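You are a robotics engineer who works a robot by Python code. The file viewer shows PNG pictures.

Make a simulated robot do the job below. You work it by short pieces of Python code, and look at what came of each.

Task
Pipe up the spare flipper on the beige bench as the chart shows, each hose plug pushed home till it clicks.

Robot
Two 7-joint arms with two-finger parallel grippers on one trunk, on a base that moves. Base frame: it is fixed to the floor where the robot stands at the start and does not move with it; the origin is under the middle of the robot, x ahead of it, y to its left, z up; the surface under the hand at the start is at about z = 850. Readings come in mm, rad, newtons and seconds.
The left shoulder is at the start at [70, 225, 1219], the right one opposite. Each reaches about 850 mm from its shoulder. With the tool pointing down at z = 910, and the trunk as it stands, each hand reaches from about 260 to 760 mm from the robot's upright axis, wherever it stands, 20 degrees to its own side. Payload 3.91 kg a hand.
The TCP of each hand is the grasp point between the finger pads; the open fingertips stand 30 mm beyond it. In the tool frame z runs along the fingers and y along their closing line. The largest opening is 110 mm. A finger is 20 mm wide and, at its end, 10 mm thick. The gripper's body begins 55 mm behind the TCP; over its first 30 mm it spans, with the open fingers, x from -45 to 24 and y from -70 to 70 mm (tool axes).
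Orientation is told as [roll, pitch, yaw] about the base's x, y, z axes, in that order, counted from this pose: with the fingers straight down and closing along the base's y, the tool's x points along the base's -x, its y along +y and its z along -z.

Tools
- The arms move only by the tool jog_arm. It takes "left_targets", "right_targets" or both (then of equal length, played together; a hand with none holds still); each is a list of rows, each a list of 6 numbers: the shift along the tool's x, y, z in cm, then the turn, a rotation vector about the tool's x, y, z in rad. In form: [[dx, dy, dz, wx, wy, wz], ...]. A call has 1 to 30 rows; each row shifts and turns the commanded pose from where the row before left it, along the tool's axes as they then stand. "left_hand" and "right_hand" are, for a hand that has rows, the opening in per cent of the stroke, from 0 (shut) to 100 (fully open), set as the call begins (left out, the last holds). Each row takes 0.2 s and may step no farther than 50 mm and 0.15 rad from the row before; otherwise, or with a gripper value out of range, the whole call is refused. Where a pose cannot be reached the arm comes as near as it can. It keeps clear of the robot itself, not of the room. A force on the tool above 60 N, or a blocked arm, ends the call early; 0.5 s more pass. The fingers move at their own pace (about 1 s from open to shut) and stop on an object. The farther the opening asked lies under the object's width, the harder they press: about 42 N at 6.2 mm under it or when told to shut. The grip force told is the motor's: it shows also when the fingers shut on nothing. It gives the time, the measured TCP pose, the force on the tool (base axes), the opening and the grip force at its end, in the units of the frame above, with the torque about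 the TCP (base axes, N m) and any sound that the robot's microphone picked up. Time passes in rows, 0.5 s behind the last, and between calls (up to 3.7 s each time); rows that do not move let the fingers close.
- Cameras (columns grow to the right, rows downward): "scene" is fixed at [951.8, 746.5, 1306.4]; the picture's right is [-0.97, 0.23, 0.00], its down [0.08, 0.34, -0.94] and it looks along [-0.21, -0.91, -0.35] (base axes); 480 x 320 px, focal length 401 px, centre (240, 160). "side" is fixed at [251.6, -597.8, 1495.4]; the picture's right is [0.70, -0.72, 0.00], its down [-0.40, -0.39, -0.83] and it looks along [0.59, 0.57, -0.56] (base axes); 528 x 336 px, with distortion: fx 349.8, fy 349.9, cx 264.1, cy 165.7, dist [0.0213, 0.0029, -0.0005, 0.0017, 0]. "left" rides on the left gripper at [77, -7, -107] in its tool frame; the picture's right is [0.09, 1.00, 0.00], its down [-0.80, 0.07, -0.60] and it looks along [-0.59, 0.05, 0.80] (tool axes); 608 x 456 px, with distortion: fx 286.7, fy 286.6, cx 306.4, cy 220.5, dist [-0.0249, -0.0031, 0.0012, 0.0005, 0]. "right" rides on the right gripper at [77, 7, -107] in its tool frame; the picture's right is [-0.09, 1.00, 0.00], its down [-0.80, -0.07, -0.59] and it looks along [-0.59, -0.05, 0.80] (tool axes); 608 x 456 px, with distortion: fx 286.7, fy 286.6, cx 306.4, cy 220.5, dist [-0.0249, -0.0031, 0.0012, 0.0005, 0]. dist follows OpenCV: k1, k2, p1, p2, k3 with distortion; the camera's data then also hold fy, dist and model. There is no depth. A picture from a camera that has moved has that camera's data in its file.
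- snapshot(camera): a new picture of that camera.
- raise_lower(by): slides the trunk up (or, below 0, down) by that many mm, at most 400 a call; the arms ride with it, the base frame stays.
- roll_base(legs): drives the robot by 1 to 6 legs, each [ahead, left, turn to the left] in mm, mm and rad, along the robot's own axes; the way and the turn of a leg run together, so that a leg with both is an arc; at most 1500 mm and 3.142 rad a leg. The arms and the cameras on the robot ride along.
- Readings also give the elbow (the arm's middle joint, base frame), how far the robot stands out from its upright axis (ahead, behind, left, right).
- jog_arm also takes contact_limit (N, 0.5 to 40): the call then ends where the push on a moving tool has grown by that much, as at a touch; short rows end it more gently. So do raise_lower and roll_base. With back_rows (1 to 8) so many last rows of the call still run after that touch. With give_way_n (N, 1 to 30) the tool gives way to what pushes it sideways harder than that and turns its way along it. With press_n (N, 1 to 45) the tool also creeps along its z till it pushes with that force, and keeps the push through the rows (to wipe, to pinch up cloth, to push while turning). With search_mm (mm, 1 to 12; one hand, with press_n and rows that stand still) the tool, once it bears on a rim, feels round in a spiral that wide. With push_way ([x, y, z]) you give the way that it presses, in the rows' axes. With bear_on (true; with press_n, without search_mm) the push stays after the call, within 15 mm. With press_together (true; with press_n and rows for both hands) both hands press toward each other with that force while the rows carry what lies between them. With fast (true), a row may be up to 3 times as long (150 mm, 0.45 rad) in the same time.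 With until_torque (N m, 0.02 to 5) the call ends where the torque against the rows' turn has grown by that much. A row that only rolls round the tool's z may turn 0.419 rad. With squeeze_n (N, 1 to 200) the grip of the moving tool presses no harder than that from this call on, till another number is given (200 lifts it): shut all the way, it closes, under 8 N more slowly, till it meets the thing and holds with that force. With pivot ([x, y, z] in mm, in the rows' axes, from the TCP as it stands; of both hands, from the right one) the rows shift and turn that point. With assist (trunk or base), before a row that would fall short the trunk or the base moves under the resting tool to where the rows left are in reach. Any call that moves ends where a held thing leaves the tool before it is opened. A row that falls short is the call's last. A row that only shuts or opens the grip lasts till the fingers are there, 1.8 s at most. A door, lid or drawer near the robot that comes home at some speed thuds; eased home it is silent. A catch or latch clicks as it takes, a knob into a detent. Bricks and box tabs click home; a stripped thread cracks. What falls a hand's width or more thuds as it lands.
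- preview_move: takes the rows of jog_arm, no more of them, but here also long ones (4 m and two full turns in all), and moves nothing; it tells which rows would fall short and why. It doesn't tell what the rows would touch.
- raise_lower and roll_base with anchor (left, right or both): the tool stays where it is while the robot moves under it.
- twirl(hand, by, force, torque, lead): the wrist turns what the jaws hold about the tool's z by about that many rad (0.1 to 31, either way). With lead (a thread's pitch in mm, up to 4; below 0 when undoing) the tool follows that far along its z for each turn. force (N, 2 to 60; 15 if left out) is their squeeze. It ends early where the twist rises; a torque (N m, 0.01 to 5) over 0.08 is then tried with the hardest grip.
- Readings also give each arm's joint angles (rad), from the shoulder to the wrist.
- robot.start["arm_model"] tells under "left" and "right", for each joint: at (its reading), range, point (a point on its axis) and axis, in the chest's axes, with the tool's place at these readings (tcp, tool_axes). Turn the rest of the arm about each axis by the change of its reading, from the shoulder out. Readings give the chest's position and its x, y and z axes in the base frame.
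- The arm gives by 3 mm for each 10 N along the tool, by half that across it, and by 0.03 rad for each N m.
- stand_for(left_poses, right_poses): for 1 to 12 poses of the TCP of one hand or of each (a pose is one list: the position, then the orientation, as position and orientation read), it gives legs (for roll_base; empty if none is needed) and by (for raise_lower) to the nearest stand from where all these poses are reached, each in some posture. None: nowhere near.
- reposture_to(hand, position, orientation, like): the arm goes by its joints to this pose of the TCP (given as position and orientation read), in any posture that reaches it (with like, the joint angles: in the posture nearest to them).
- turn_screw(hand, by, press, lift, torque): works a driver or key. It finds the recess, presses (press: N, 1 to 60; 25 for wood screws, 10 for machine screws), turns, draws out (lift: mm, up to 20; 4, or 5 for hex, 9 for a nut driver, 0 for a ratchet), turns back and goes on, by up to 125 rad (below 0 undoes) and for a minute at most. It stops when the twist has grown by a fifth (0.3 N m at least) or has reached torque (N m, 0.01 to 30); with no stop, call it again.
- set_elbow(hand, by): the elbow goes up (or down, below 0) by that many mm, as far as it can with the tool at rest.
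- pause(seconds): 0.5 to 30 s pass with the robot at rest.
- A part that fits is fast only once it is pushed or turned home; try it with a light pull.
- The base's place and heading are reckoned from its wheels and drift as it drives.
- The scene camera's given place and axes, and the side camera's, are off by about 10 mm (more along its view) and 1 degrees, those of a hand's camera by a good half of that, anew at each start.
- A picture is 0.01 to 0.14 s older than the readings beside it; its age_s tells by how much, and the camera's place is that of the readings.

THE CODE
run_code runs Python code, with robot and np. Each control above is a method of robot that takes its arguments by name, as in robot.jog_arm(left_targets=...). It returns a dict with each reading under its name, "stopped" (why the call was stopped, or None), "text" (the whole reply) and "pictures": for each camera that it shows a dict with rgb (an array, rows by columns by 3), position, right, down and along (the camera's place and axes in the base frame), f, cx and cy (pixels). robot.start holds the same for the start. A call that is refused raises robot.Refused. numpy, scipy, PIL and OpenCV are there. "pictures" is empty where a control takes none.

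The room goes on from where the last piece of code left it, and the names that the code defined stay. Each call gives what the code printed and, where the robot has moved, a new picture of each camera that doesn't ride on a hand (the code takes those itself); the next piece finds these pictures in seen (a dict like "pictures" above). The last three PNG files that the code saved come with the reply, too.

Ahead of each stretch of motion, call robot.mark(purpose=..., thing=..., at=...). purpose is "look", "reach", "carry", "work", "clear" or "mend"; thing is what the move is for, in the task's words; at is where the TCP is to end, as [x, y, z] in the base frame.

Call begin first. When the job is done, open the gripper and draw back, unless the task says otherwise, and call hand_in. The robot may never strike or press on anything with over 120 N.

Request:
begin()

```text
The code runs in /workdir/runs/start0.
t: 0.0
left_position: [502.5, 201.1, 1179.6]
left_orientation: [-0.001, 0.002, 0.001]
left_contact_force: [0.6, 0.3, 0.0]
left_ft_torque: [-0.02, -0.04, 0.0]
left_width: 110.0
left_gripper_force: 0.0
left_joint angles: [2.51, 0.487, -2.253, 1.562, -1.463, 0.792, 2.402]
left_elbow: [241.7, 348.8, 1430.7]
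right_position: [395.0, -203.5, 1233.8]
right_orientation: [-0.001, 0.001, 0.002]
right_contact_force: [-0.6, -0.8, 0.4]
right_ft_torque: [0.01, 0.04, 0.0]
right_width: 110.1
right_gripper_force: 0.1
right_joint angles: [-0.253, 2.553, 0.834, 1.916, -1.463, 0.988, 2.536]
right_elbow: [148.9, -376.9, 1465.3]
trunk travel left (down, up): [-714.0, 226.0]
robot x, y, heading: [0.7, 4.3, 0.0]
stands out: [556.0, 265.0, 432.0, 457.0]
chest position: [4.3, -0.5, 1218.8]
chest axes: [[1.0, 0.0, -0.0036], [0.0, 1.0, 0.0001], [0.0036, -0.0001, 1.0]]
at 0 s; pictures: scene, side
```

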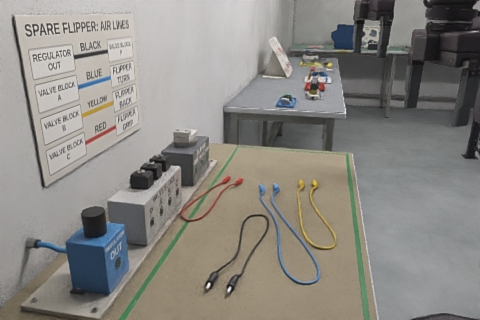

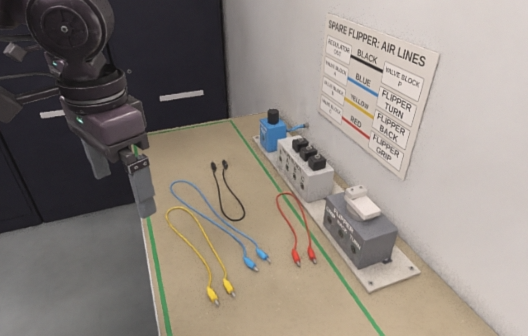

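```python
import numpy as np, cv2
from PIL import Image
print(robot.start.keys())
print(robot.start['text'])
print(robot.start['arm_model'])
P={}
for c in ['scene','side','left','right']:
    r=robot.snapshot(camera=c)
    P[c]=r['pictures'][c]
    print(c,{k:v for k,v in P[c].items() if k!='rgb'})
def save(p,name,s=1,box=None):
    im=p['rgb'] if isinstance(p,dict) else p
    if box: im=im[box[1]:box[3],box[0]:box[2]]
    im=cv2.resize(im,None,fx=s,fy=s,interpolation=cv2.INTER_CUBIC)
    Image.fromarray(im).save(name)
save(P['left'],'l.png',2);save(P['right'],'r.png',2);save(P['scene'],'s.png',3)
```

```text
dict_keys(['stopped', 'text', 't', 'left_position', 'left_orientation', 'left_contact_force', 'left_ft_torque', 'left_width', 'left_gripper_force', 'left_joint angles', 'left_elbow', 'right_position', 'right_orientation', 'right_contact_force', 'right_ft_torque', 'right_width', 'right_gripper_force', 'right_joint angles', 'right_elbow', 'trunk travel left (down, up)', 'robot x, y, heading', 'stands out', 'chest position', 'chest axes', 'pictures', 'arm_model'])
t: 0.0
left_position: [502.5, 201.1, 1179.6]
left_orientation: [-0.001, 0.002, 0.001]
left_contact_force: [0.6, 0.3, 0.0]
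left_ft_torque: [-0.02, -0.04, 0.0]
left_width: 110.0
left_gripper_force: 0.0
left_joint angles: [2.51, 0.487, -2.253, 1.562, -1.463, 0.792, 2.402]
left_elbow: [241.7, 348.8, 1430.7]
right_position: [395.0, -203.5, 1233.8]
right_orientation: [-0.001, 0.001, 0.002]
right_contact_force: [-0.6, -0.8, 0.4]
right_ft_torque: [0.01, 0.04, 0.0]
right_width: 110.1
right_gripper_force: 0.1
right_joint angles: [-0.253, 2.553, 0.834, 1.916, -1.463, 0.988, 2.536]
right_elbow: [148.9, -376.9, 1465.3]
trunk travel left (down, up): [-714.0, 226.0]
robot x, y, heading: [0.7, 4.3, 0.0]
stands out: [556.0, 265.0, 432.0, 457.0]
chest position: [4.3, -0.5, 1218.8]
chest axes: [[1.0, 0.0, -0.0036], [0.0, 1.0, 0.0001], [0.0036, -0.0001, 1.0]]
{'left': {'at': [2.50961, 0.48625, -2.25374, 1.56259, -1.46189, 0.79308, 2.40157], 'range': [[-1.15192, 2.96706], [-0.40143, 2.56563], [-2.56563, 2.56563], [0.03491, 2.51327], [-1.46608, 1.46608], [-2.00713, 2.00713], [-3.00197, 3.00197]], 'point': [[65.6, 155.1, 0.4], [65.6, 225.1, 0.4], [112.4, 267.2, 64.8], [236.0, 351.6, 213.4], [453.7, 166.7, 207.3], [493.5, 202.7, 154.9], [493.8, 202.7, 99.9]], 'axis': [[0.0, -1.0, 0.0001], [-0.809, 0.0, 0.5878], [-0.5197, -0.4674, -0.7152], [0.4542, 0.5578, -0.6946], [-0.5137, -0.473, -0.7158], [-0.6741, 0.7386, -0.0043], [-0.0063, 0.0, 1.0]], 'slides': [False, False, False, False, False, False, False], 'tcp': [494.7, 202.7, -35.1], 'tool_axes': [[-1.0, 0.0001, -0.0063], [0.0001, 1.0, 0.0], [0.0063, 0.0, -1.0]]}, 'right': {'at': [-0.25255, 2.55377, 0.83339, 1.91567, -1.46311, 0.98716, 2.53614], 'range': [[-1.15192, 2.96706], [-0.40143, 2.56563], [-2.56563, 2.56563], [0.03491, 2.51327], [-1.46608, 1.46608], [-2.00713, 2.00713], [-3.00197, 3.00197]], 'point': [[65.6, -154.9, 0.4], [65.6, -224.9, 0.5], [84.1, -274.8,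 73.0], [142.2, -378.9, 247.1], [333.3, -166.5, 248.4], [385.1, -202.1, 207.4], [385.5, -202.1, 152.4]], 'axis': [[0.0, -1.0, 0.0001], [-0.9692, 0.0, 0.2464], [0.2051, -0.5545, 0.8065], [-0.6255, 0.5595, 0.5437], [0.4475, -0.3136, 0.8375], [0.5682, 0.8229, 0.0045], [0.0071, 0.0006, -1.0]], 'slides': [False, False, False, False, False, False, False], 'tcp': [386.4, -202.0, 17.4], 'tool_axes': [[-1.0, -0.0011, -0.0071], [-0.0011, 1.0, 0.0006], [0.0071, 0.0006, -1.0]]}}
scene {'position': array([ 951.8,  746.5, 1306.4]), 'right': array([-0.9734,  0.2293,  0.    ]), 'down': array([ 0.0798,  0.3387, -0.9375]), 'along': array([-0.2149, -0.9125, -0.348 ]), 'f': 401.2, 'cx': 240.0, 'cy': 160.0, 'age_s': 0.021}
side {'position': array([ 251.6, -597.8, 1495.4]), 'right': array([ 0.6962, -0.7179,  0.    ]), 'down': array([-0.4049, -0.3927, -0.8258]), 'along': array([ 0.5928,  0.5749, -0.564 ]), 'f': 349.8, 'cx': 264.1, 'cy': 165.7, 'fy': 349.9, 'dist': array([ 0.0213,  0.0029, -0.0005,  0.0017,  0.    ]), 'model': 'radial', 'age_s': 0.028}
left {'position': array([ 427.1,  195.8, 1286.7]), 'right': array([-8.830e-02,  9.961e-01,  8.000e-04]), 'down': array([0.8009, 0.0705, 0.5946]), 'along': array([ 0.5923,  0.053 , -0.804 ]), 'f': 286.7, 'cx': 306.4, 'cy': 220.5, 'fy': 286.6, 'dist': array([-0.0249, -0.0031,  0.0012,  0.0005,  0.    ]), 'model': 'radial', 'age_s': 0.05}
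right {'position': array([ 317.9, -194.7, 1339.9]), 'right': array([0.0863, 0.9962, 0.0018]), 'down': array([ 0.8016, -0.0706,  0.5936]), 'along': array([ 0.5915, -0.0498, -0.8047]), 'f': 286.7, 'cx': 306.4, 'cy': 220.5, 'fy': 286.6, 'dist': array([-0.0249, -0.0031,  0.0012,  0.0005,  0.    ]), 'model': 'radial', 'age_s': 0.038}
at 0 s; pictures: l.png, r.png, s.png
```

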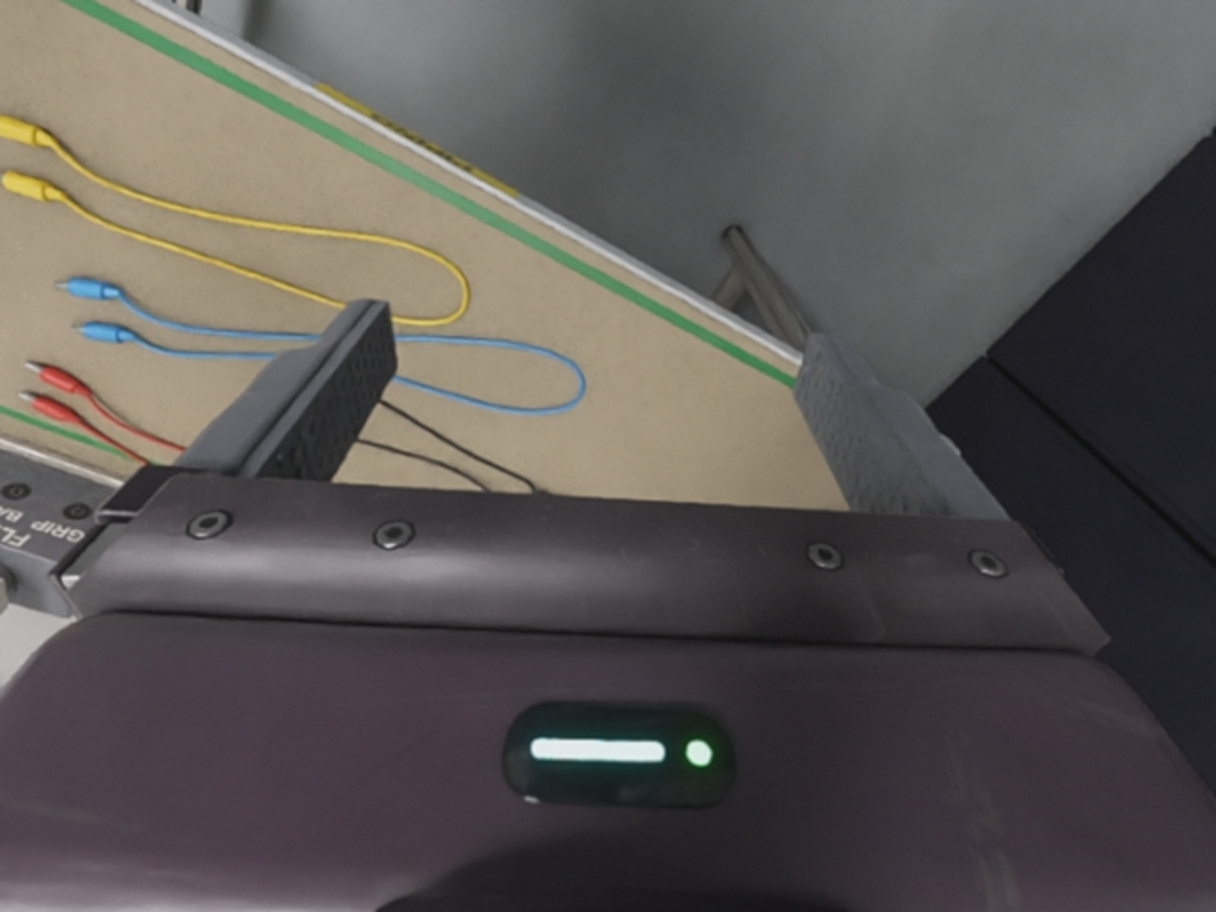

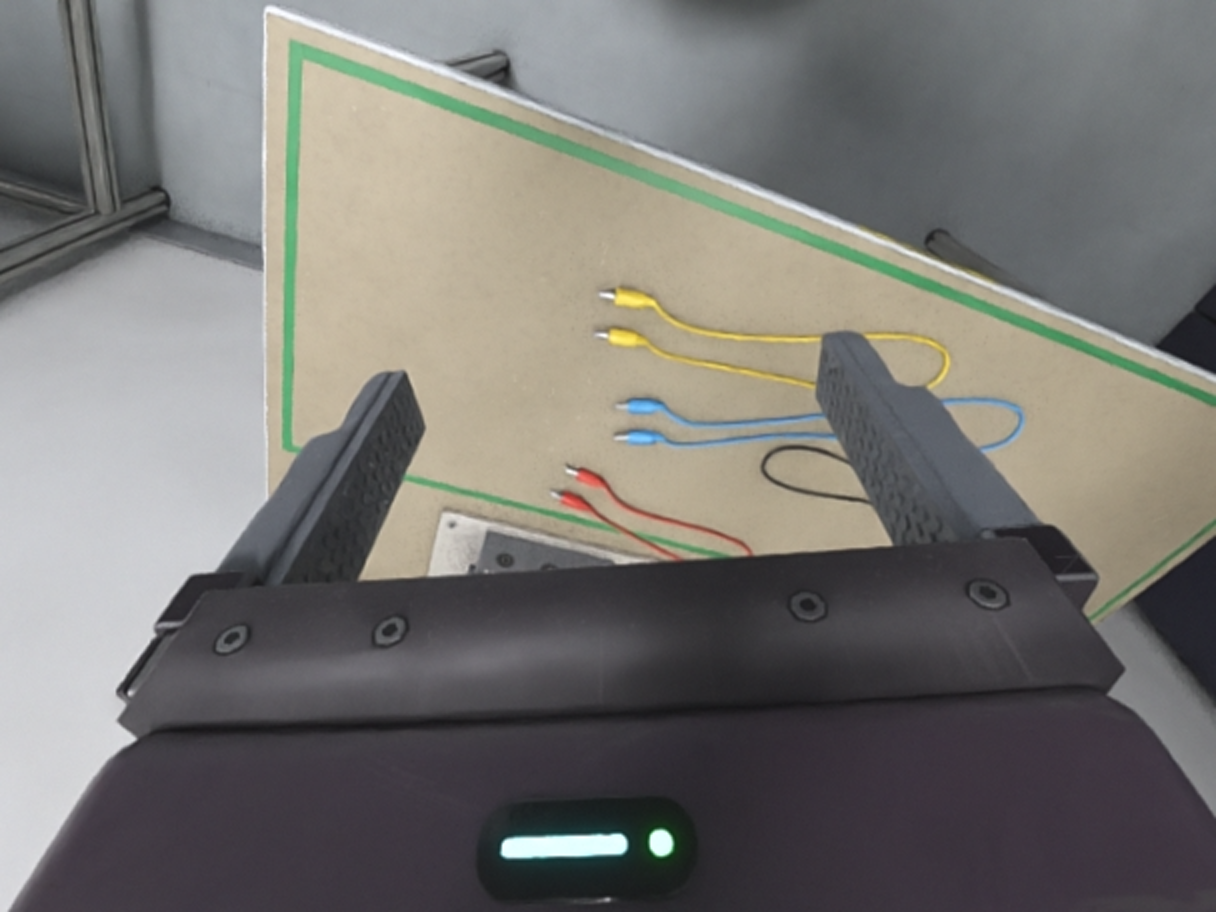

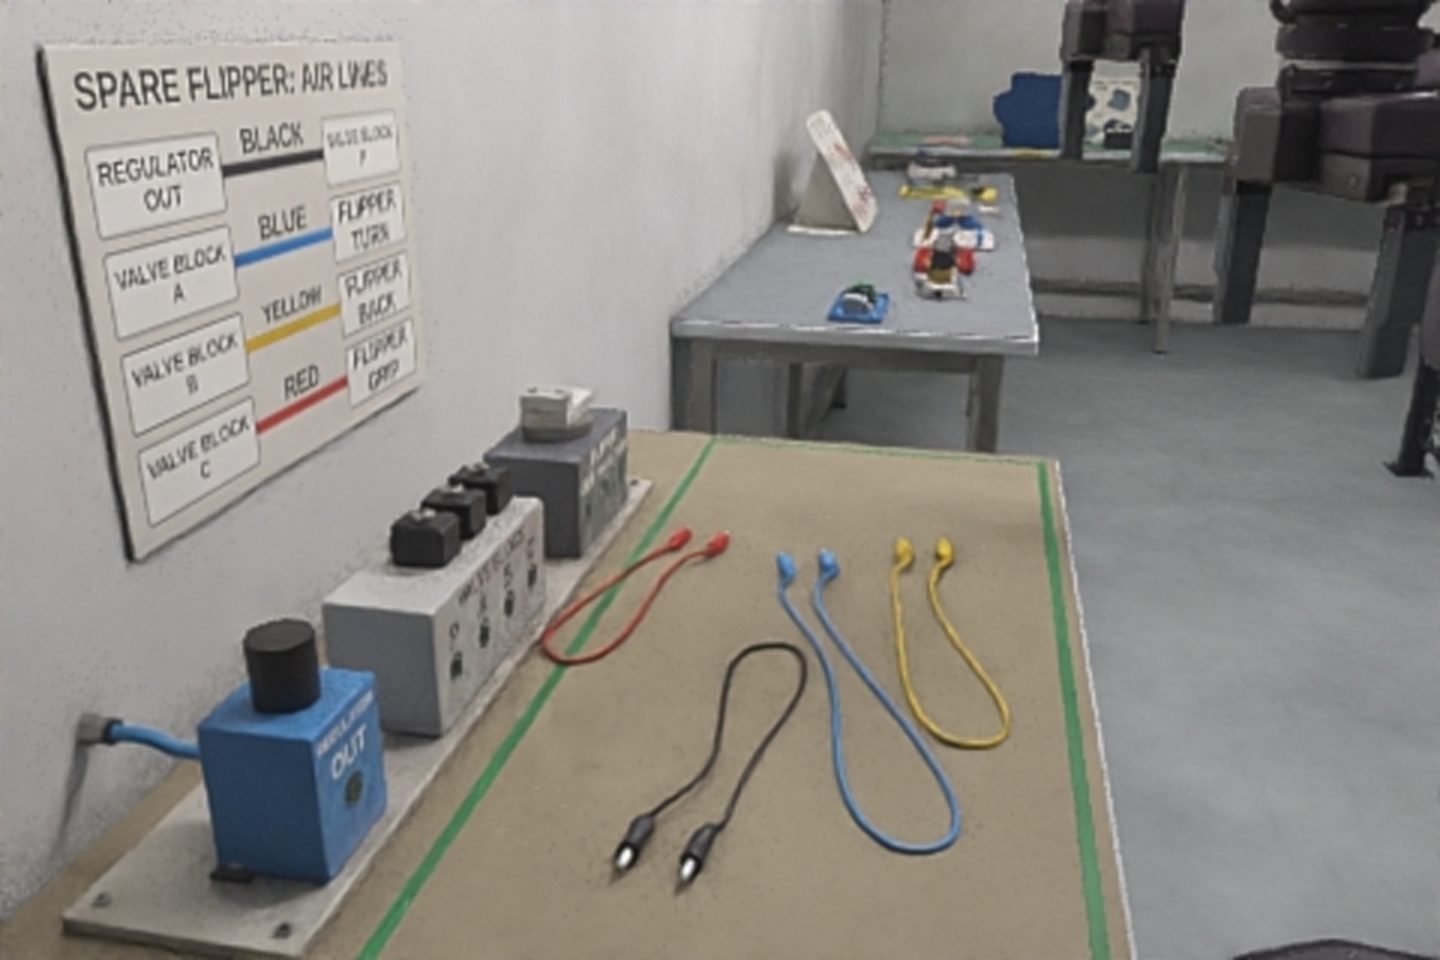

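```python
save(P['side'],'side.png',3)
save(P['side'],'side2.png',7,box=(240,100,430,300))
save(P['scene'],'s2.png',7,box=(50,120,230,310))
```

```text
at 0 s; pictures: side.png, side2.png, s2.png
```

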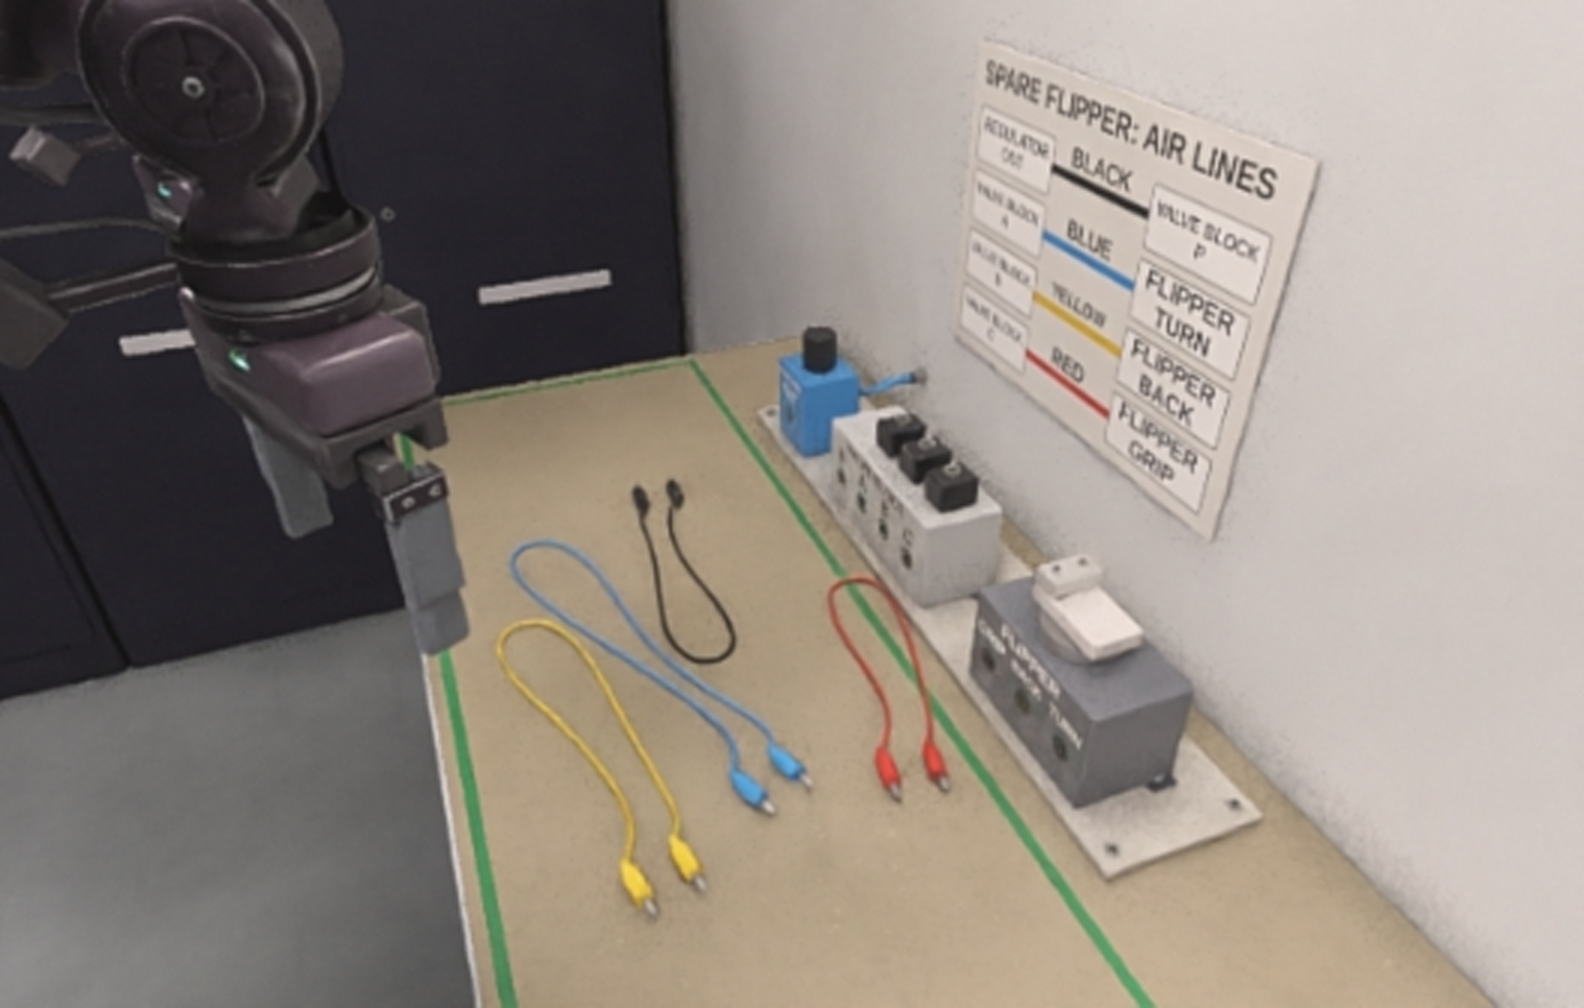

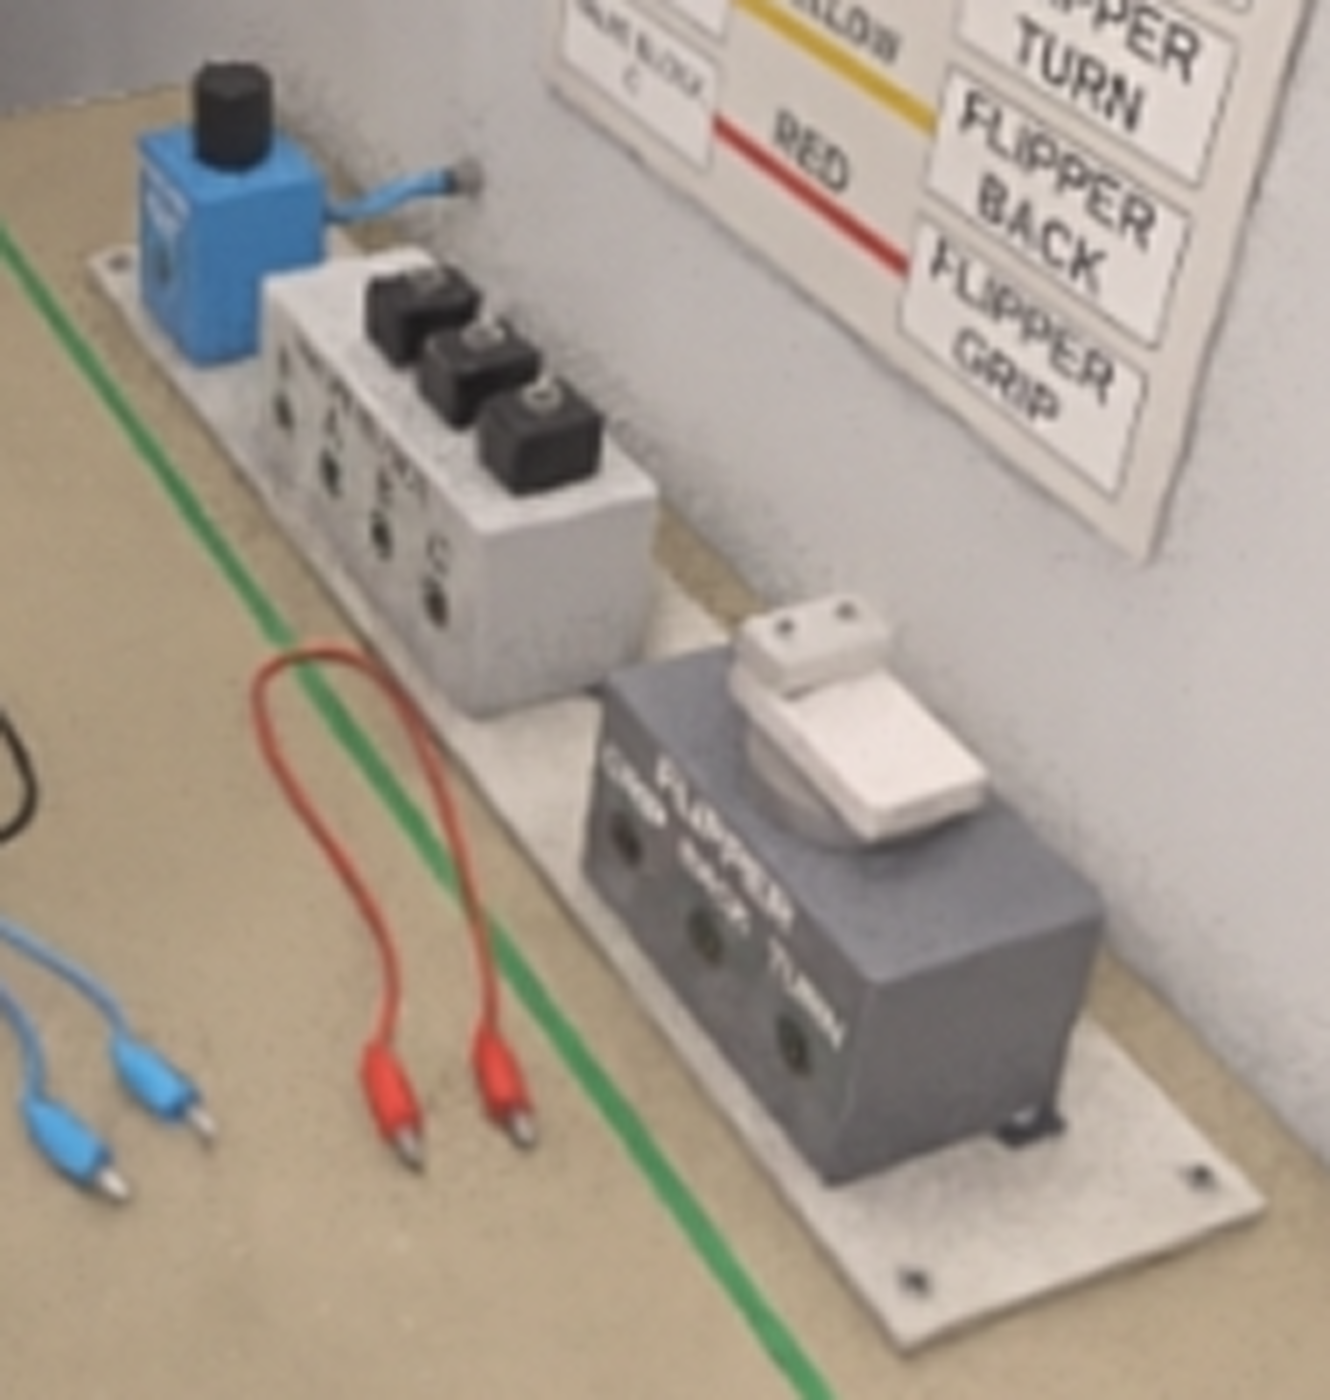

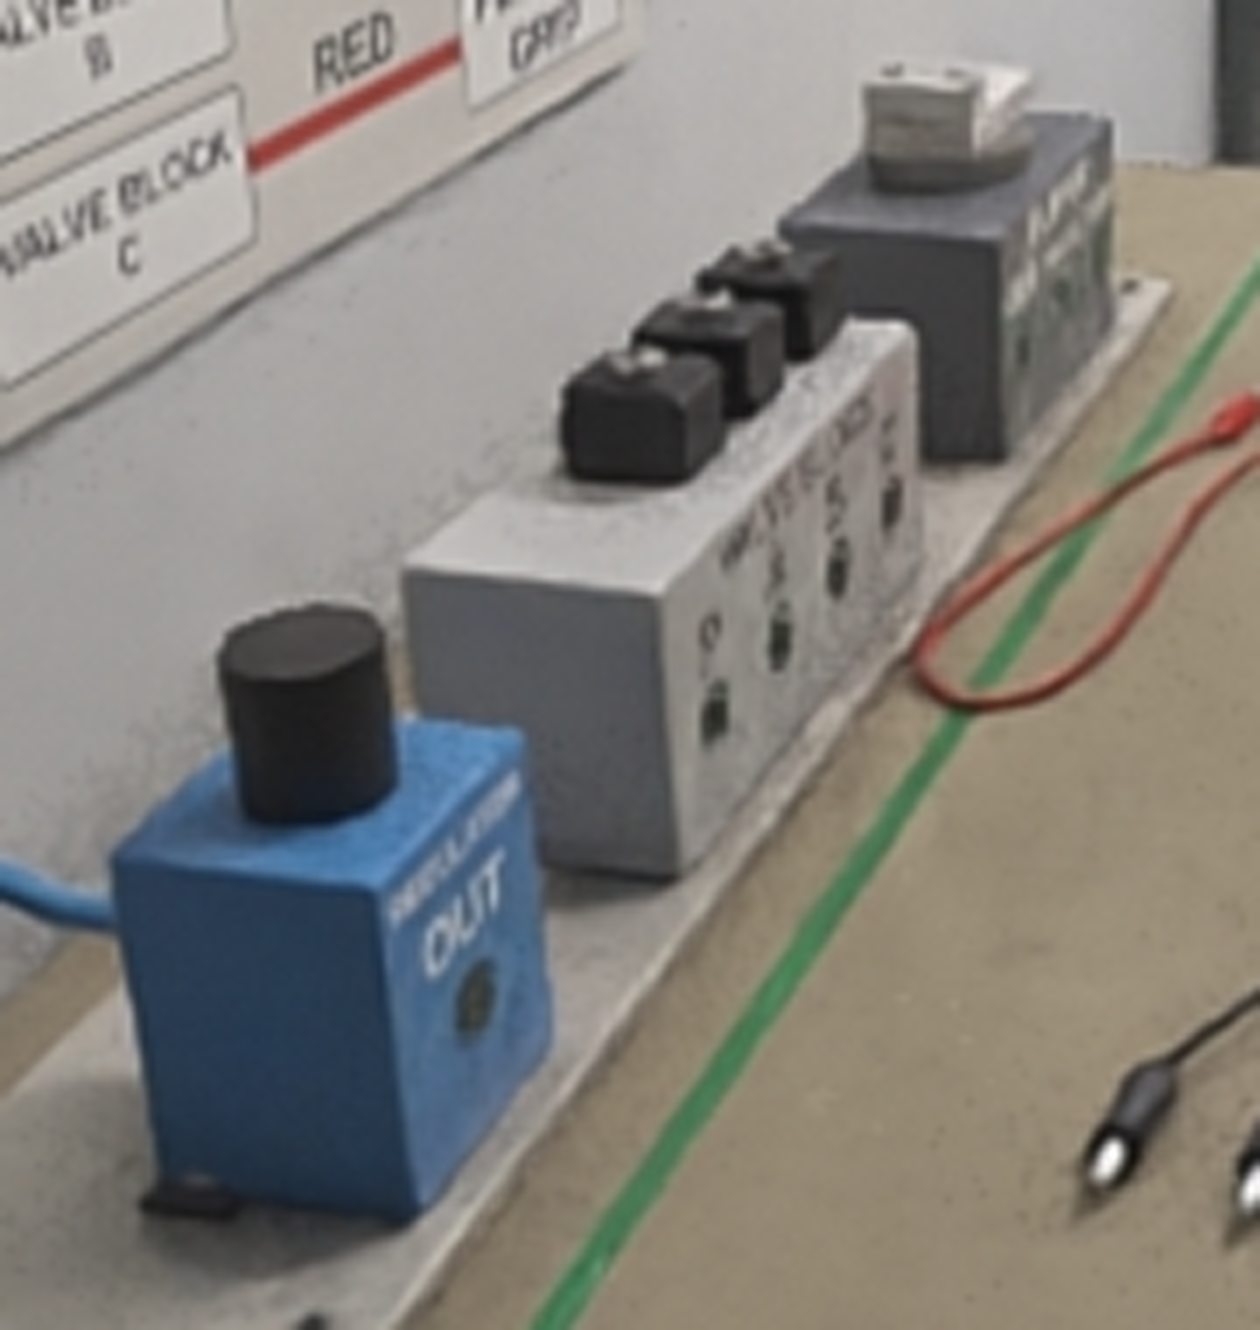

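```python
from scipy.spatial.transform import Rotation as Rot
from scipy.optimize import least_squares
np.set_printoptions(precision=3,suppress=True,linewidth=150)
def KD(p):
    K=np.array([[p['f'],0,p['cx']],[0,p.get('fy',p['f']),p['cy']],[0,0,1.]])
    return K,np.array(p.get('dist',np.zeros(5)),float)
def Rc(p):
    M=np.array([p['right'],p['down'],p['along']],float).T
    u,s,v=np.linalg.svd(M);return u@v
def ray(p,uv):
    K,D=KD(p)
    x=cv2.undistortPoints(np.array([[uv]],float),K,D)[0,0]
    d=Rc(p)@np.array([x[0],x[1],1]);return np.array(p['position'],float),d/np.linalg.norm(d)
def proj(p,X):
    K,D=KD(p);X=np.atleast_2d(np.array(X,float))
    Y=(X-p['position'])@Rc(p)
    return cv2.projectPoints(Y,np.zeros(3),np.zeros(3),K,D)[0][:,0]
def onz(p,uv,z):
    o,d=ray(p,uv);return o+d*(z-o[2])/d[2]
def tri(obs):
    A=np.zeros((3,3));b=np.zeros(3);rs=[]
    for p,uv in obs:
        o,d=ray(p,uv);M=np.eye(3)-np.outer(d,d);A+=M;b+=M@o;rs.append((o,M))
    X=np.linalg.solve(A,b);return X,[round(float(np.linalg.norm(M@(X-o))),1) for o,M in rs]
def px(u,v,s,box=(0,0)): return ((u+.5)/s-.5+box[0],(v+.5)/s-.5+box[1])
sd=lambda u,v:(P['side'],px(u,v,7,(240,100)))
sc=lambda u,v:(P['scene'],px(u,v,7,(50,120)))
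sd3=lambda u,v:(P['side'],px(u,v,3))
sc3=lambda u,v:(P['scene'],px(u,v,3))
L2=lambda u,v:(P['left'],px(u,v,2))
R2=lambda u,v:(P['right'],px(u,v,2))
obs={'OUT':[sd(163,265),sc(476,1000)],'P':[sd(284,410),sc(714,712)],'A':[sd(331,472),sc(780,637)],'B':[sd(382,535),sc(838,570)],'C':[sd(435,603),sc(892,508)],
'GRIP':[sd(626,840),sc(1022,352),L2(77,511)],'BACK':[sd(706,940),sc(1063,298),L2(15,491)],'TURN':[sd(794,1045),sc(1097,252),R2(505,560)],
'y1':[sd3(637,883),sc3(943,550),R2(632,297),L2(15,130)],
'y2':[sd3(684,858),sc3(902,551),R2(626,338),L2(28,186)],
'b1':[sd3(749,789),sc3(826,562),R2(643,406),L2(88,290)],
'b2':[sd3(787,762),sc3(785,567),R2(642,437),L2(102,332)],
'r1':[sd3(888,768),sc3(717,545),R2(590,479),L2(59,379)],
'r2':[sd3(935,762),sc3(679,540),R2(574,501),L2(52,409)],
'k1':[sd3(640,498),sc3(699,845)],'k2':[sd3(675,493),sc3(637,833)],
'platecorner':[sd(903,1350),sc(1168,283),R2(443,510)],
}
for k,o in obs.items(): print(k,*tri(o))
for k,o in obs.items():
    if k[0] in 'ybrk': print(k,[onz(p,uv,858)[:2].round(0) for p,uv in o])
print('edge',[onz(*R2(*a),850) for a in [(268,8),(700,168),(1210,378)]],[onz(*L2(*a),850) for a in [(180,5),(800,358)]])
```

```text
OUT [1014.082  137.099  898.952] [10.3, 10.3]
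P [954.724   4.696 900.035] [8.8, 8.8]
A [933.752 -41.463 898.61 ] [8.7, 8.7]
B [913.54  -86.75  897.871] [8.1, 8.1]
C [ 892.595 -131.833  897.542] [7.8, 7.8]
GRIP [ 831.121 -269.702  900.208] [9.0, 5.7, 5.3]
BACK [ 808.6   -317.528  902.046] [9.2, 5.4, 4.7]
TURN [ 789.266 -359.759  901.901] [8.9, 6.2, 4.5]
y1 [ 511.856 -200.195  859.479] [9.2, 5.7, 6.5, 4.9]
y2 [ 549.372 -208.015  859.387] [10.0, 5.5, 7.0, 5.3]
b1 [ 625.833 -196.595  860.02 ] [10.8, 6.3, 6.2, 5.4]
b2 [ 663.812 -199.494  859.573] [9.3, 6.2, 6.1, 6.6]
r1 [ 713.875 -259.302  859.985] [8.7, 4.8, 6.8, 5.9]
r2 [ 745.932 -281.066  859.138] [9.4, 4.6, 6.5, 6.6]
k1 [820.165 172.868 855.531] [10.2, 10.2]
k2 [853.872 154.046 855.421] [10.5, 10.5]
platecorner [ 747.104 -431.285  858.087] [9.9, 6.5, 5.9]
y1 [array([ 503., -202.]), array([ 517., -203.]), array([ 516., -194.]), array([ 513., -208.])]
y2 [array([ 539., -210.]), array([ 554., -210.]), array([ 555., -203.]), array([ 551., -217.])]
b1 [array([ 615., -198.]), array([ 631., -202.]), array([ 631., -191.]), array([ 630., -206.])]
b2 [array([ 654., -201.]), array([ 670., -200.]), array([ 669., -194.]), array([ 667., -210.])]
r1 [array([ 705., -261.]), array([ 718., -263.]), array([ 721., -254.]), array([ 717., -270.])]
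r2 [array([ 735., -284.]), array([ 750., -282.]), array([ 752., -276.]), array([ 750., -292.])]
k1 [array([807., 171.]), array([829., 168.])]
k2 [array([839., 151.]), array([863., 149.])]
edge [array([ 283.792, -431.596,  850.   ]), array([ 416.336, -133.665,  850.   ]), array([650.301, 383.89 , 850.   ])] [array([436.007, -73.26 , 850.   ]), array([645.885, 376.258, 850.   ])]
at 0 s; pictures: none, as the robot has not moved
```

```python
R0=np.diag([-1.,1,-1])
def Rtool(o): return Rot.from_euler('xyz',o).as_matrix()@R0
def rpy(R): return Rot.from_matrix(R@R0).as_euler('xyz')
S=robot.start
for h in ['left','right']:
    R=Rtool(S[h+'_orientation']);t=np.array(S[h+'_position'])
    print(h,R.T@(P[h]['position']-t)); print(R.T@Rc(P[h]))
    pts=np.array([[x,y,30] for y in (-55,55) for x in (10,-10)])
    print(proj(P[h],pts@R.T+t)*2+.5)
save(P['left'],'a.png',6,box=(110,130,230,260));save(P['left'],'b.png',6,box=(380,140,520,280))
a=cv2.resize(P['right']['rgb'][150:300,110:230],None,fx=6,fy=6,interpolation=cv2.INTER_CUBIC);b=cv2.resize(P['right']['rgb'][150:300,390:510],None,fx=6,fy=6,interpolation=cv2.INTER_CUBIC)
Image.fromarray(np.hstack([a,b])).save('c.png')
for k,o in {'regTopFL':[sd(140,138),sc(376,888)],'regTopFR':[sd(195,200),sc(524,732)],'vTopFL':[sd(264,280),sc(660,598)],'vTopFR':[sd(480,532),sc(915,330)],'flTopFL':[sd(606,675),sc(1002,238)],'flTopFR':[sd(876,985),sc(1110,120)],'knobtop':[sd(233,78),sc(303,642)],'coilA':[sd(425,280),sc(638,360)],'coilC':[sd(542,395),sc(765,252)]}.items(): print(k,*tri(o))
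```

```text
left [  75.619   -5.332 -106.944]
[[ 0.087 -0.8   -0.594]
 [ 0.996  0.069  0.053]
 [-0.002 -0.596  0.803]]
[[397.358 314.572]
 [406.937 381.623]
 [816.695 347.74 ]
 [796.145 410.146]]
right [  77.188    8.848 -106.032]
[[-0.088 -0.801 -0.592]
 [ 0.996 -0.073 -0.05 ]
 [-0.003 -0.594  0.804]]
[[395.979 357.802]
 [417.479 419.406]
 [813.574 323.5  ]
 [805.247 389.806]]
regTopFL [1029.362  168.636  952.203] [9.9, 9.9]
regTopFR [999.721 103.413 952.878] [9.2, 9.2]
vTopFL [967.007  30.703 951.349] [8.0, 8.0]
vTopFR [ 880.532 -158.164  951.831] [6.8, 6.8]
flTopFL [ 840.869 -244.112  953.198] [5.9, 5.9]
flTopFR [ 777.613 -388.15   952.128] [5.5, 5.5]
knobtop [1045.662  123.72   993.528] [8.9, 8.9]
coilA [969.436 -57.062 986.763] [8.7, 8.7]
coilC [ 929.087 -147.062  987.311] [7.4, 7.4]
at 0 s; pictures: a.png, b.png, c.png
```

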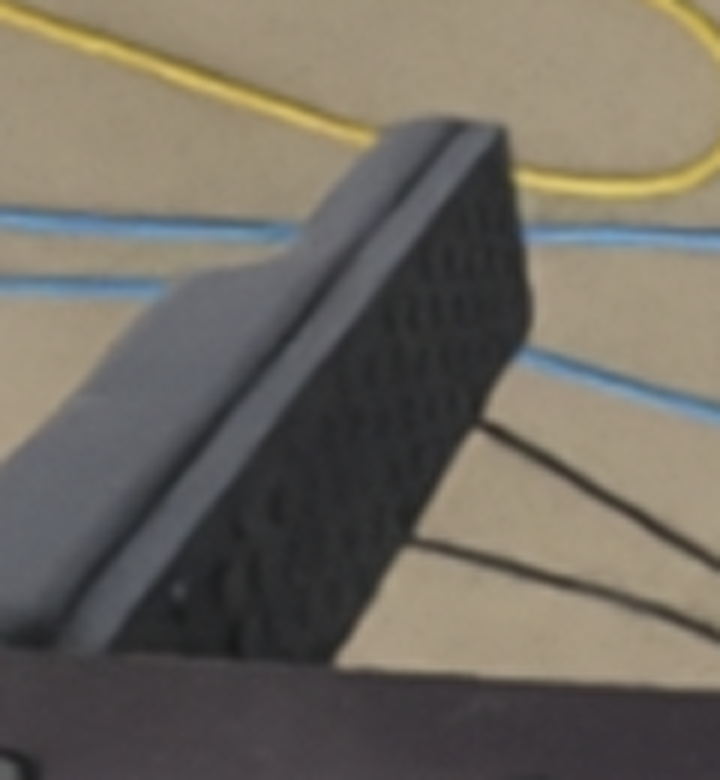

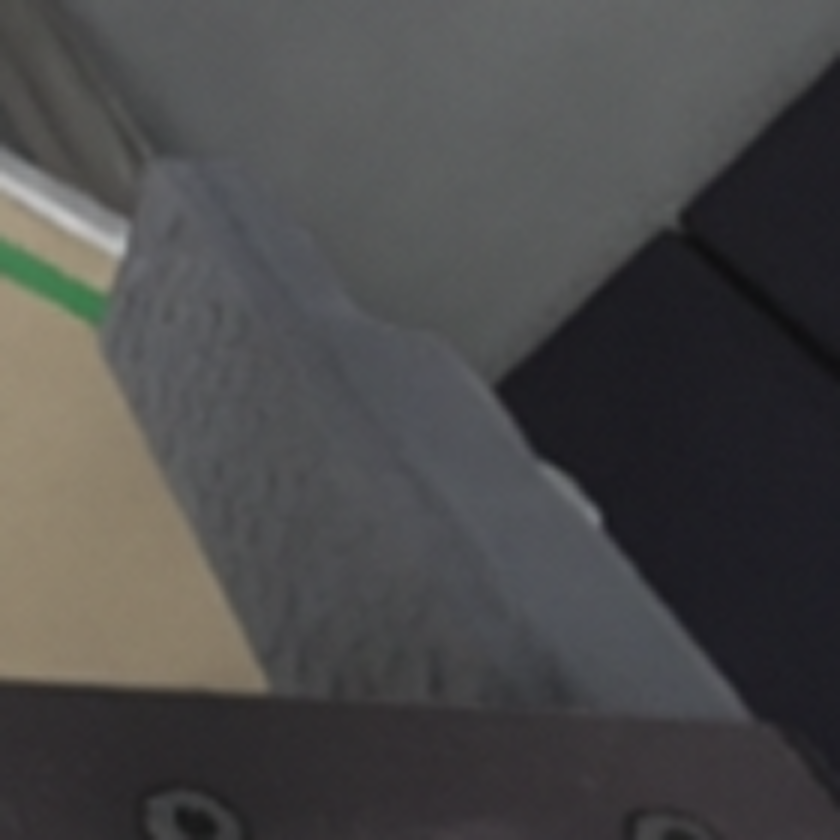

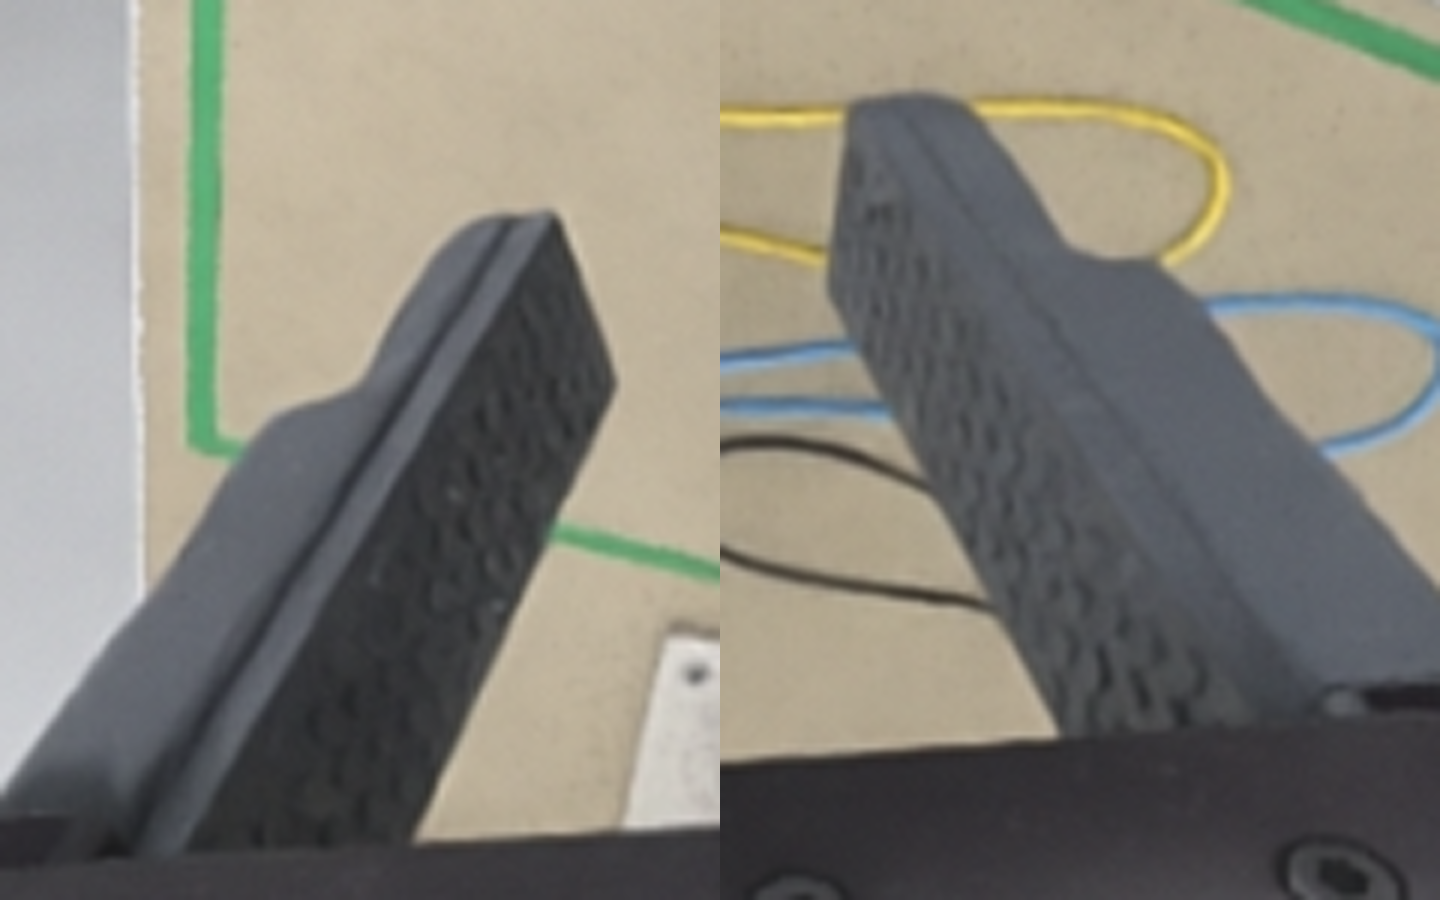

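```python
r=robot.snapshot(camera='left');print(r.keys());print(r['text'])
AM=S['arm_model']
def fk(h,q):
    m=AM[h];R=np.eye(3);t=np.zeros(3);J=[]
    for i in range(7):
        a=np.array(m['axis'][i]);a=a/np.linalg.norm(a);p=np.array(m['point'][i])
        J.append((R@p+t,R@a))
        Ri=Rot.from_rotvec(a*(q[i]-m['at'][i])).as_matrix()
        t=t+R@(p-Ri@p);R=R@Ri
    return R@np.array(m['tcp'])+t,R@np.array(m['tool_axes']).T,J
def ik(h,p,R,q0,margin=0.05,iters=80):
    rg=np.array(AM[h]['range']);lo=rg[:,0]+margin;hi=rg[:,1]-margin
    q=np.clip(np.array(q0,float),lo,hi)
    for it in range(iters):
        t,Rr,J=fk(h,q)
        e=np.r_[(p-t)/300,Rot.from_matrix(R@Rr.T).as_rotvec()]
        if np.linalg.norm(e)<1e-3: break
        Jm=np.array([np.r_[np.cross(a,t-pp)/300,a] for pp,a in J]).T
        w=np.ones(7)
        for k in range(3):
            Jw=Jm*w;dq=w*(Jw.T@np.linalg.solve(Jw@Jw.T+0.003*np.eye(6),e))
            bad=((q<=lo+1e-6)&(dq<0))|((q>=hi-1e-6)&(dq>0))
            if not bad.any():break
            w[bad]=0
        n=np.abs(dq).max()
        if n>0.3:dq*=0.3/n
        q=np.clip(q+dq,lo,hi)
    return q,np.linalg.norm(e[:3])*300,np.linalg.norm(e[3:]),J[3][0]
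def Rg(yaw,tilt=np.radians(20)): return Rtool([0,-tilt,yaw])
print(Rg(0))
th=np.radians(-24.4);U=np.array([np.cos(th),np.sin(th),0]);V=np.array([-np.sin(th),np.cos(th),0])
for k,o in obs.items():
    X=tri(o)[0];print(k,round(X@U),round(X@V),round(X[2]))
tips={'y1':[sd3(653,913),R2(599,294)],'y2':[sd3(701,888),R2(594,334)],'b1':[sd3(771,811),R2(615,407),L2(56,286)],'b2':[sd3(810,786),R2(614,438),L2(72,326)],'r1':[sd3(898,799),R2(566,467),L2(27,364)],'r2':[sd3(946,790),R2(551,492),L2(20,396)],'k1':[sc3(685,881)],'k2':[sc3(619,868)]}
for k,o in tips.items():
    p,uv=o[0];c=[x for x in obs[k] if x[0] is p][0]
    d=onz(p,uv,859)-onz(*c,859);print(k,np.linalg.norm(d).round(1),np.degrees(np.arctan2(d@V,d@U)).round(0))
```

```text
dict_keys(['stopped', 'text', 'taken', 'pictures'])
taken
[[-0.94   0.     0.342]
 [ 0.     1.     0.   ]
 [-0.342  0.    -0.94 ]]
OUT 867 544 899
P 868 399 900
A 867 348 899
B 868 298 898
C 867 249 898
GRIP 868 98 900
BACK 868 45 902
TURN 867 -2 902
y1 549 29 859
y2 586 38 859
b1 651 79 860
b2 687 93 860
r1 757 59 860
r2 795 52 859
k1 675 496 856
k2 714 493 855
platecorner 859 -84 858
y1 27.2 -81.0
y2 28.2 -82.0
b1 26.9 -72.0
b2 29.6 -75.0
r1 30.6 -102.0
r2 28.1 -101.0
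k1 33.0 88.0
k2 33.2 87.0
at 0 s; pictures: none, as the robot has not moved
```

```python
import time
TILT=np.radians(20)
ports={'OUT':544,'P':399,'A':349,'B':299,'C':249,'GRIP':98,'BACK':48,'TURN':-2}
plugs={'y1':(549,29,-81),'y2':(586,38,-82),'b1':(651,79,-72),'b2':(687,93,-75),'r1':(757,59,-102),'r2':(795,52,-101),'k1':(675,496,88),'k2':(714,493,87)}
def bpose(u,v,z,yawd):
    R=Rg(np.radians(yawd),TILT);return np.array([u,v,z])-25*R[:,2],R
BP={k:bpose(850,v,900,0) for k,v in ports.items()}
BP.update({k:bpose(u,v,859,y) for k,(u,v,y) in plugs.items()})
def tochest(p,R,ub,vb,psi,zc):
    Rz=Rot.from_euler('z',psi).as_matrix();return Rz.T@(p-np.array([ub,vb,zc]))-np.array([4,0,0]),Rz.T@R
def test(h,ub,vb,psid,zc,keys,margin=0.08,verbose=False):
    bad=[]
    for k in keys:
        p,R=tochest(*BP[k],ub,vb,np.radians(psid),zc)
        q=np.array(AM[h]['at']);p0,Rr,_=fk(h,q);rv=Rot.from_matrix(R@Rr.T).as_rotvec()
        for s in (0.33,0.66,1):
            q,ep,er,el=ik(h,p0+(p-p0)*s,Rot.from_rotvec(rv*s).as_matrix()@Rr,q,margin,30 if s<1 else 60)
        if ep>1 or er>0.01: bad.append((k,round(ep),round(er,2)))
        if verbose: print(k,q,round(ep,1),round(er,3),el.round(0)+[0,0,zc])
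    return bad
t0=time.time()
for h in ['left','right']:
  for st in [(130,270,0,1150),(130,100,0,1150),(130,100,-20,1150),(130,170,-30,1150),(130,0,0,1150),(130,450,20,1150)]:
    print(h,st,test(h,*st,BP.keys()))
print(time.time()-t0)
```

```text
left (130, 270, 0, 1150) [('C', 4, np.float64(0.01)), ('GRIP', 81, np.float64(0.21)), ('BACK', 164, np.float64(0.26)), ('TURN', 202, np.float64(0.29)), ('r1', 44, np.float64(0.11)), ('r2', 63, np.float64(0.15)), ('k1', 140, np.float64(0.46)), ('k2', 119, np.float64(0.7))]
left (130, 100, 0, 1150) [('BACK', 16, np.float64(0.05)), ('TURN', 67, np.float64(0.04)), ('r2', 5, np.float64(0.02)), ('k1', 105, np.float64(0.22)), ('k2', 76, np.float64(0.21))]
left (130, 100, -20, 1150) [('k1', 87, np.float64(0.35)), ('k2', 94, np.float64(0.28))]
left (130, 170, -30, 1150) [('k1', 101, np.float64(0.38)), ('k2', 96, np.float64(0.36))]
left (130, 0, 0, 1150) [('OUT', 19, np.float64(0.04)), ('k1', 69, np.float64(0.12)), ('k2', 45, np.float64(0.05))]
left (130, 450, 20, 1150) [('OUT', 77, np.float64(0.06)), ('P', 102, np.float64(0.18)), ('A', 134, np.float64(0.19)), ('B', 170, np.float64(0.2)), ('C', 193, np.float64(0.26)), ('GRIP', 319, np.float64(0.28)), ('BACK', 372, np.float64(0.27)), ('TURN', 442, np.float64(0.25)), ('y1', 286, np.float64(0.26)), ('y2', 285, np.float64(0.25)), ('b1', 282, np.float64(0.25)), ('b2', 279, np.float64(0.21)), ('r1', 328, np.float64(0.19)), ('r2', 346, np.float64(0.22)), ('k1', 36, np.float64(0.13)), ('k2', 57, np.float64(0.14))]
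right (130, 270, 0, 1150) [('OUT', 355, np.float64(0.54)), ('P', 250, np.float64(0.45)), ('A', 215, np.float64(0.41)), ('B', 180, np.float64(0.36)), ('C', 152, np.float64(0.31)), ('GRIP', 82, np.float64(0.18)), ('BACK', 64, np.float64(0.14)), ('TURN', 50, np.float64(0.11)), ('y1', 55, np.float64(0.16)), ('y2', 178, np.float64(0.64)), ('b1', 154, np.float64(0.58)), ('b2', 167, np.float64(0.61)), ('r1', 212, np.float64(0.81)), ('r2', 217, np.float64(0.79)), ('k1', 246, np.float64(0.32)), ('k2', 259, np.float64(0.33))]
right (130, 100, 0, 1150) [('OUT', 483, np.float64(0.64)), ('P', 375, np.float64(0.55)), ('A', 337, np.float64(0.52)), ('B', 304, np.float64(0.49)), ('C', 264, np.float64(0.46)), ('GRIP', 162, np.float64(0.33)), ('BACK', 136, np.float64(0.28)), ('TURN', 111, np.float64(0.23)), ('y1', 296, np.float64(0.82)), ('y2', 234, np.float64(0.89)), ('b1', 239, np.float64(0.79)), ('b2', 253, np.float64(0.82)), ('r1', 293, np.float64(1.03)), ('r2', 298, np.float64(1.0)), ('k1', 380, np.float64(0.43)), ('k2', 391, np.float64(0.43))]
right (130, 100, -20, 1150) [('OUT', 604, np.float64(0.74)), ('P', 486, np.float64(0.76)), ('A', 450, np.float64(0.74)), ('B', 417, np.float64(0.69)), ('C', 398, np.float64(0.52)), ('GRIP', 302, np.float64(0.44)), ('BACK', 278, np.float64(0.41)), ('TURN', 256, np.float64(0.39)), ('y1', 264, np.float64(0.9)), ('y2', 272, np.float64(0.93)), ('b1', 263, np.float64(0.95)), ('b2', 283, np.float64(1.01)), ('r1', 366, np.float64(1.17)), ('r2', 363, np.float64(1.18)), ('k1', 496, np.float64(0.51)), ('k2', 508, np.float64(0.53))]
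right (130, 170, -30, 1150) [('OUT', 612, np.float64(0.71)), ('P', 497, np.float64(0.76)), ('A', 464, np.float64(0.75)), ('B', 433, np.float64(0.73)), ('C', 412, np.float64(0.54)), ('GRIP', 332, np.float64(0.45)), ('BACK', 310, np.float64(0.42)), ('TURN', 290, np.float64(0.4)), ('y1', 228, np.float64(0.86)), ('y2', 250, np.float64(0.88)), ('b1', 251, np.float64(0.91)), ('b2', 278, np.float64(0.96)), ('r1', 347, np.float64(1.18)), ('r2', 355, np.float64(1.18)), ('k1', 493, np.float64(0.51)), ('k2', 508, np.float64(0.53))]
right (130, 0, 0, 1150) [('OUT', 566, np.float64(0.7)), ('P', 432, np.float64(0.72)), ('A', 393, np.float64(0.71)), ('B', 375, np.float64(0.55)), ('C', 337, np.float64(0.52)), ('GRIP', 228, np.float64(0.42)), ('BACK', 195, np.float64(0.39)), ('TURN', 162, np.float64(0.33)), ('y1', 283, np.float64(1.01)), ('y2', 287, np.float64(1.0)), ('b1', 292, np.float64(0.94)), ('b2', 306, np.float64(0.97)), ('r1', 350, np.float64(1.14)), ('r2', 357, np.float64(1.12)), ('k1', 464, np.float64(0.49)), ('k2', 472, np.float64(0.5))]
right (130, 450, 20, 1150) [('OUT', 94, np.float64(0.22)), ('P', 19, np.float64(0.05)), ('y1', 64, np.float64(0.26)), ('y2', 72, np.float64(0.29)), ('b1', 66, np.float64(0.26)), ('b2', 77, np.float64(0.29)), ('r1', 112, np.float64(0.47)), ('r2', 106, np.float64(0.45)), ('k2', 6, np.float64(0.01))]
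28.778743743896484
at 0 s; pictures: none, as the robot has not moved
```

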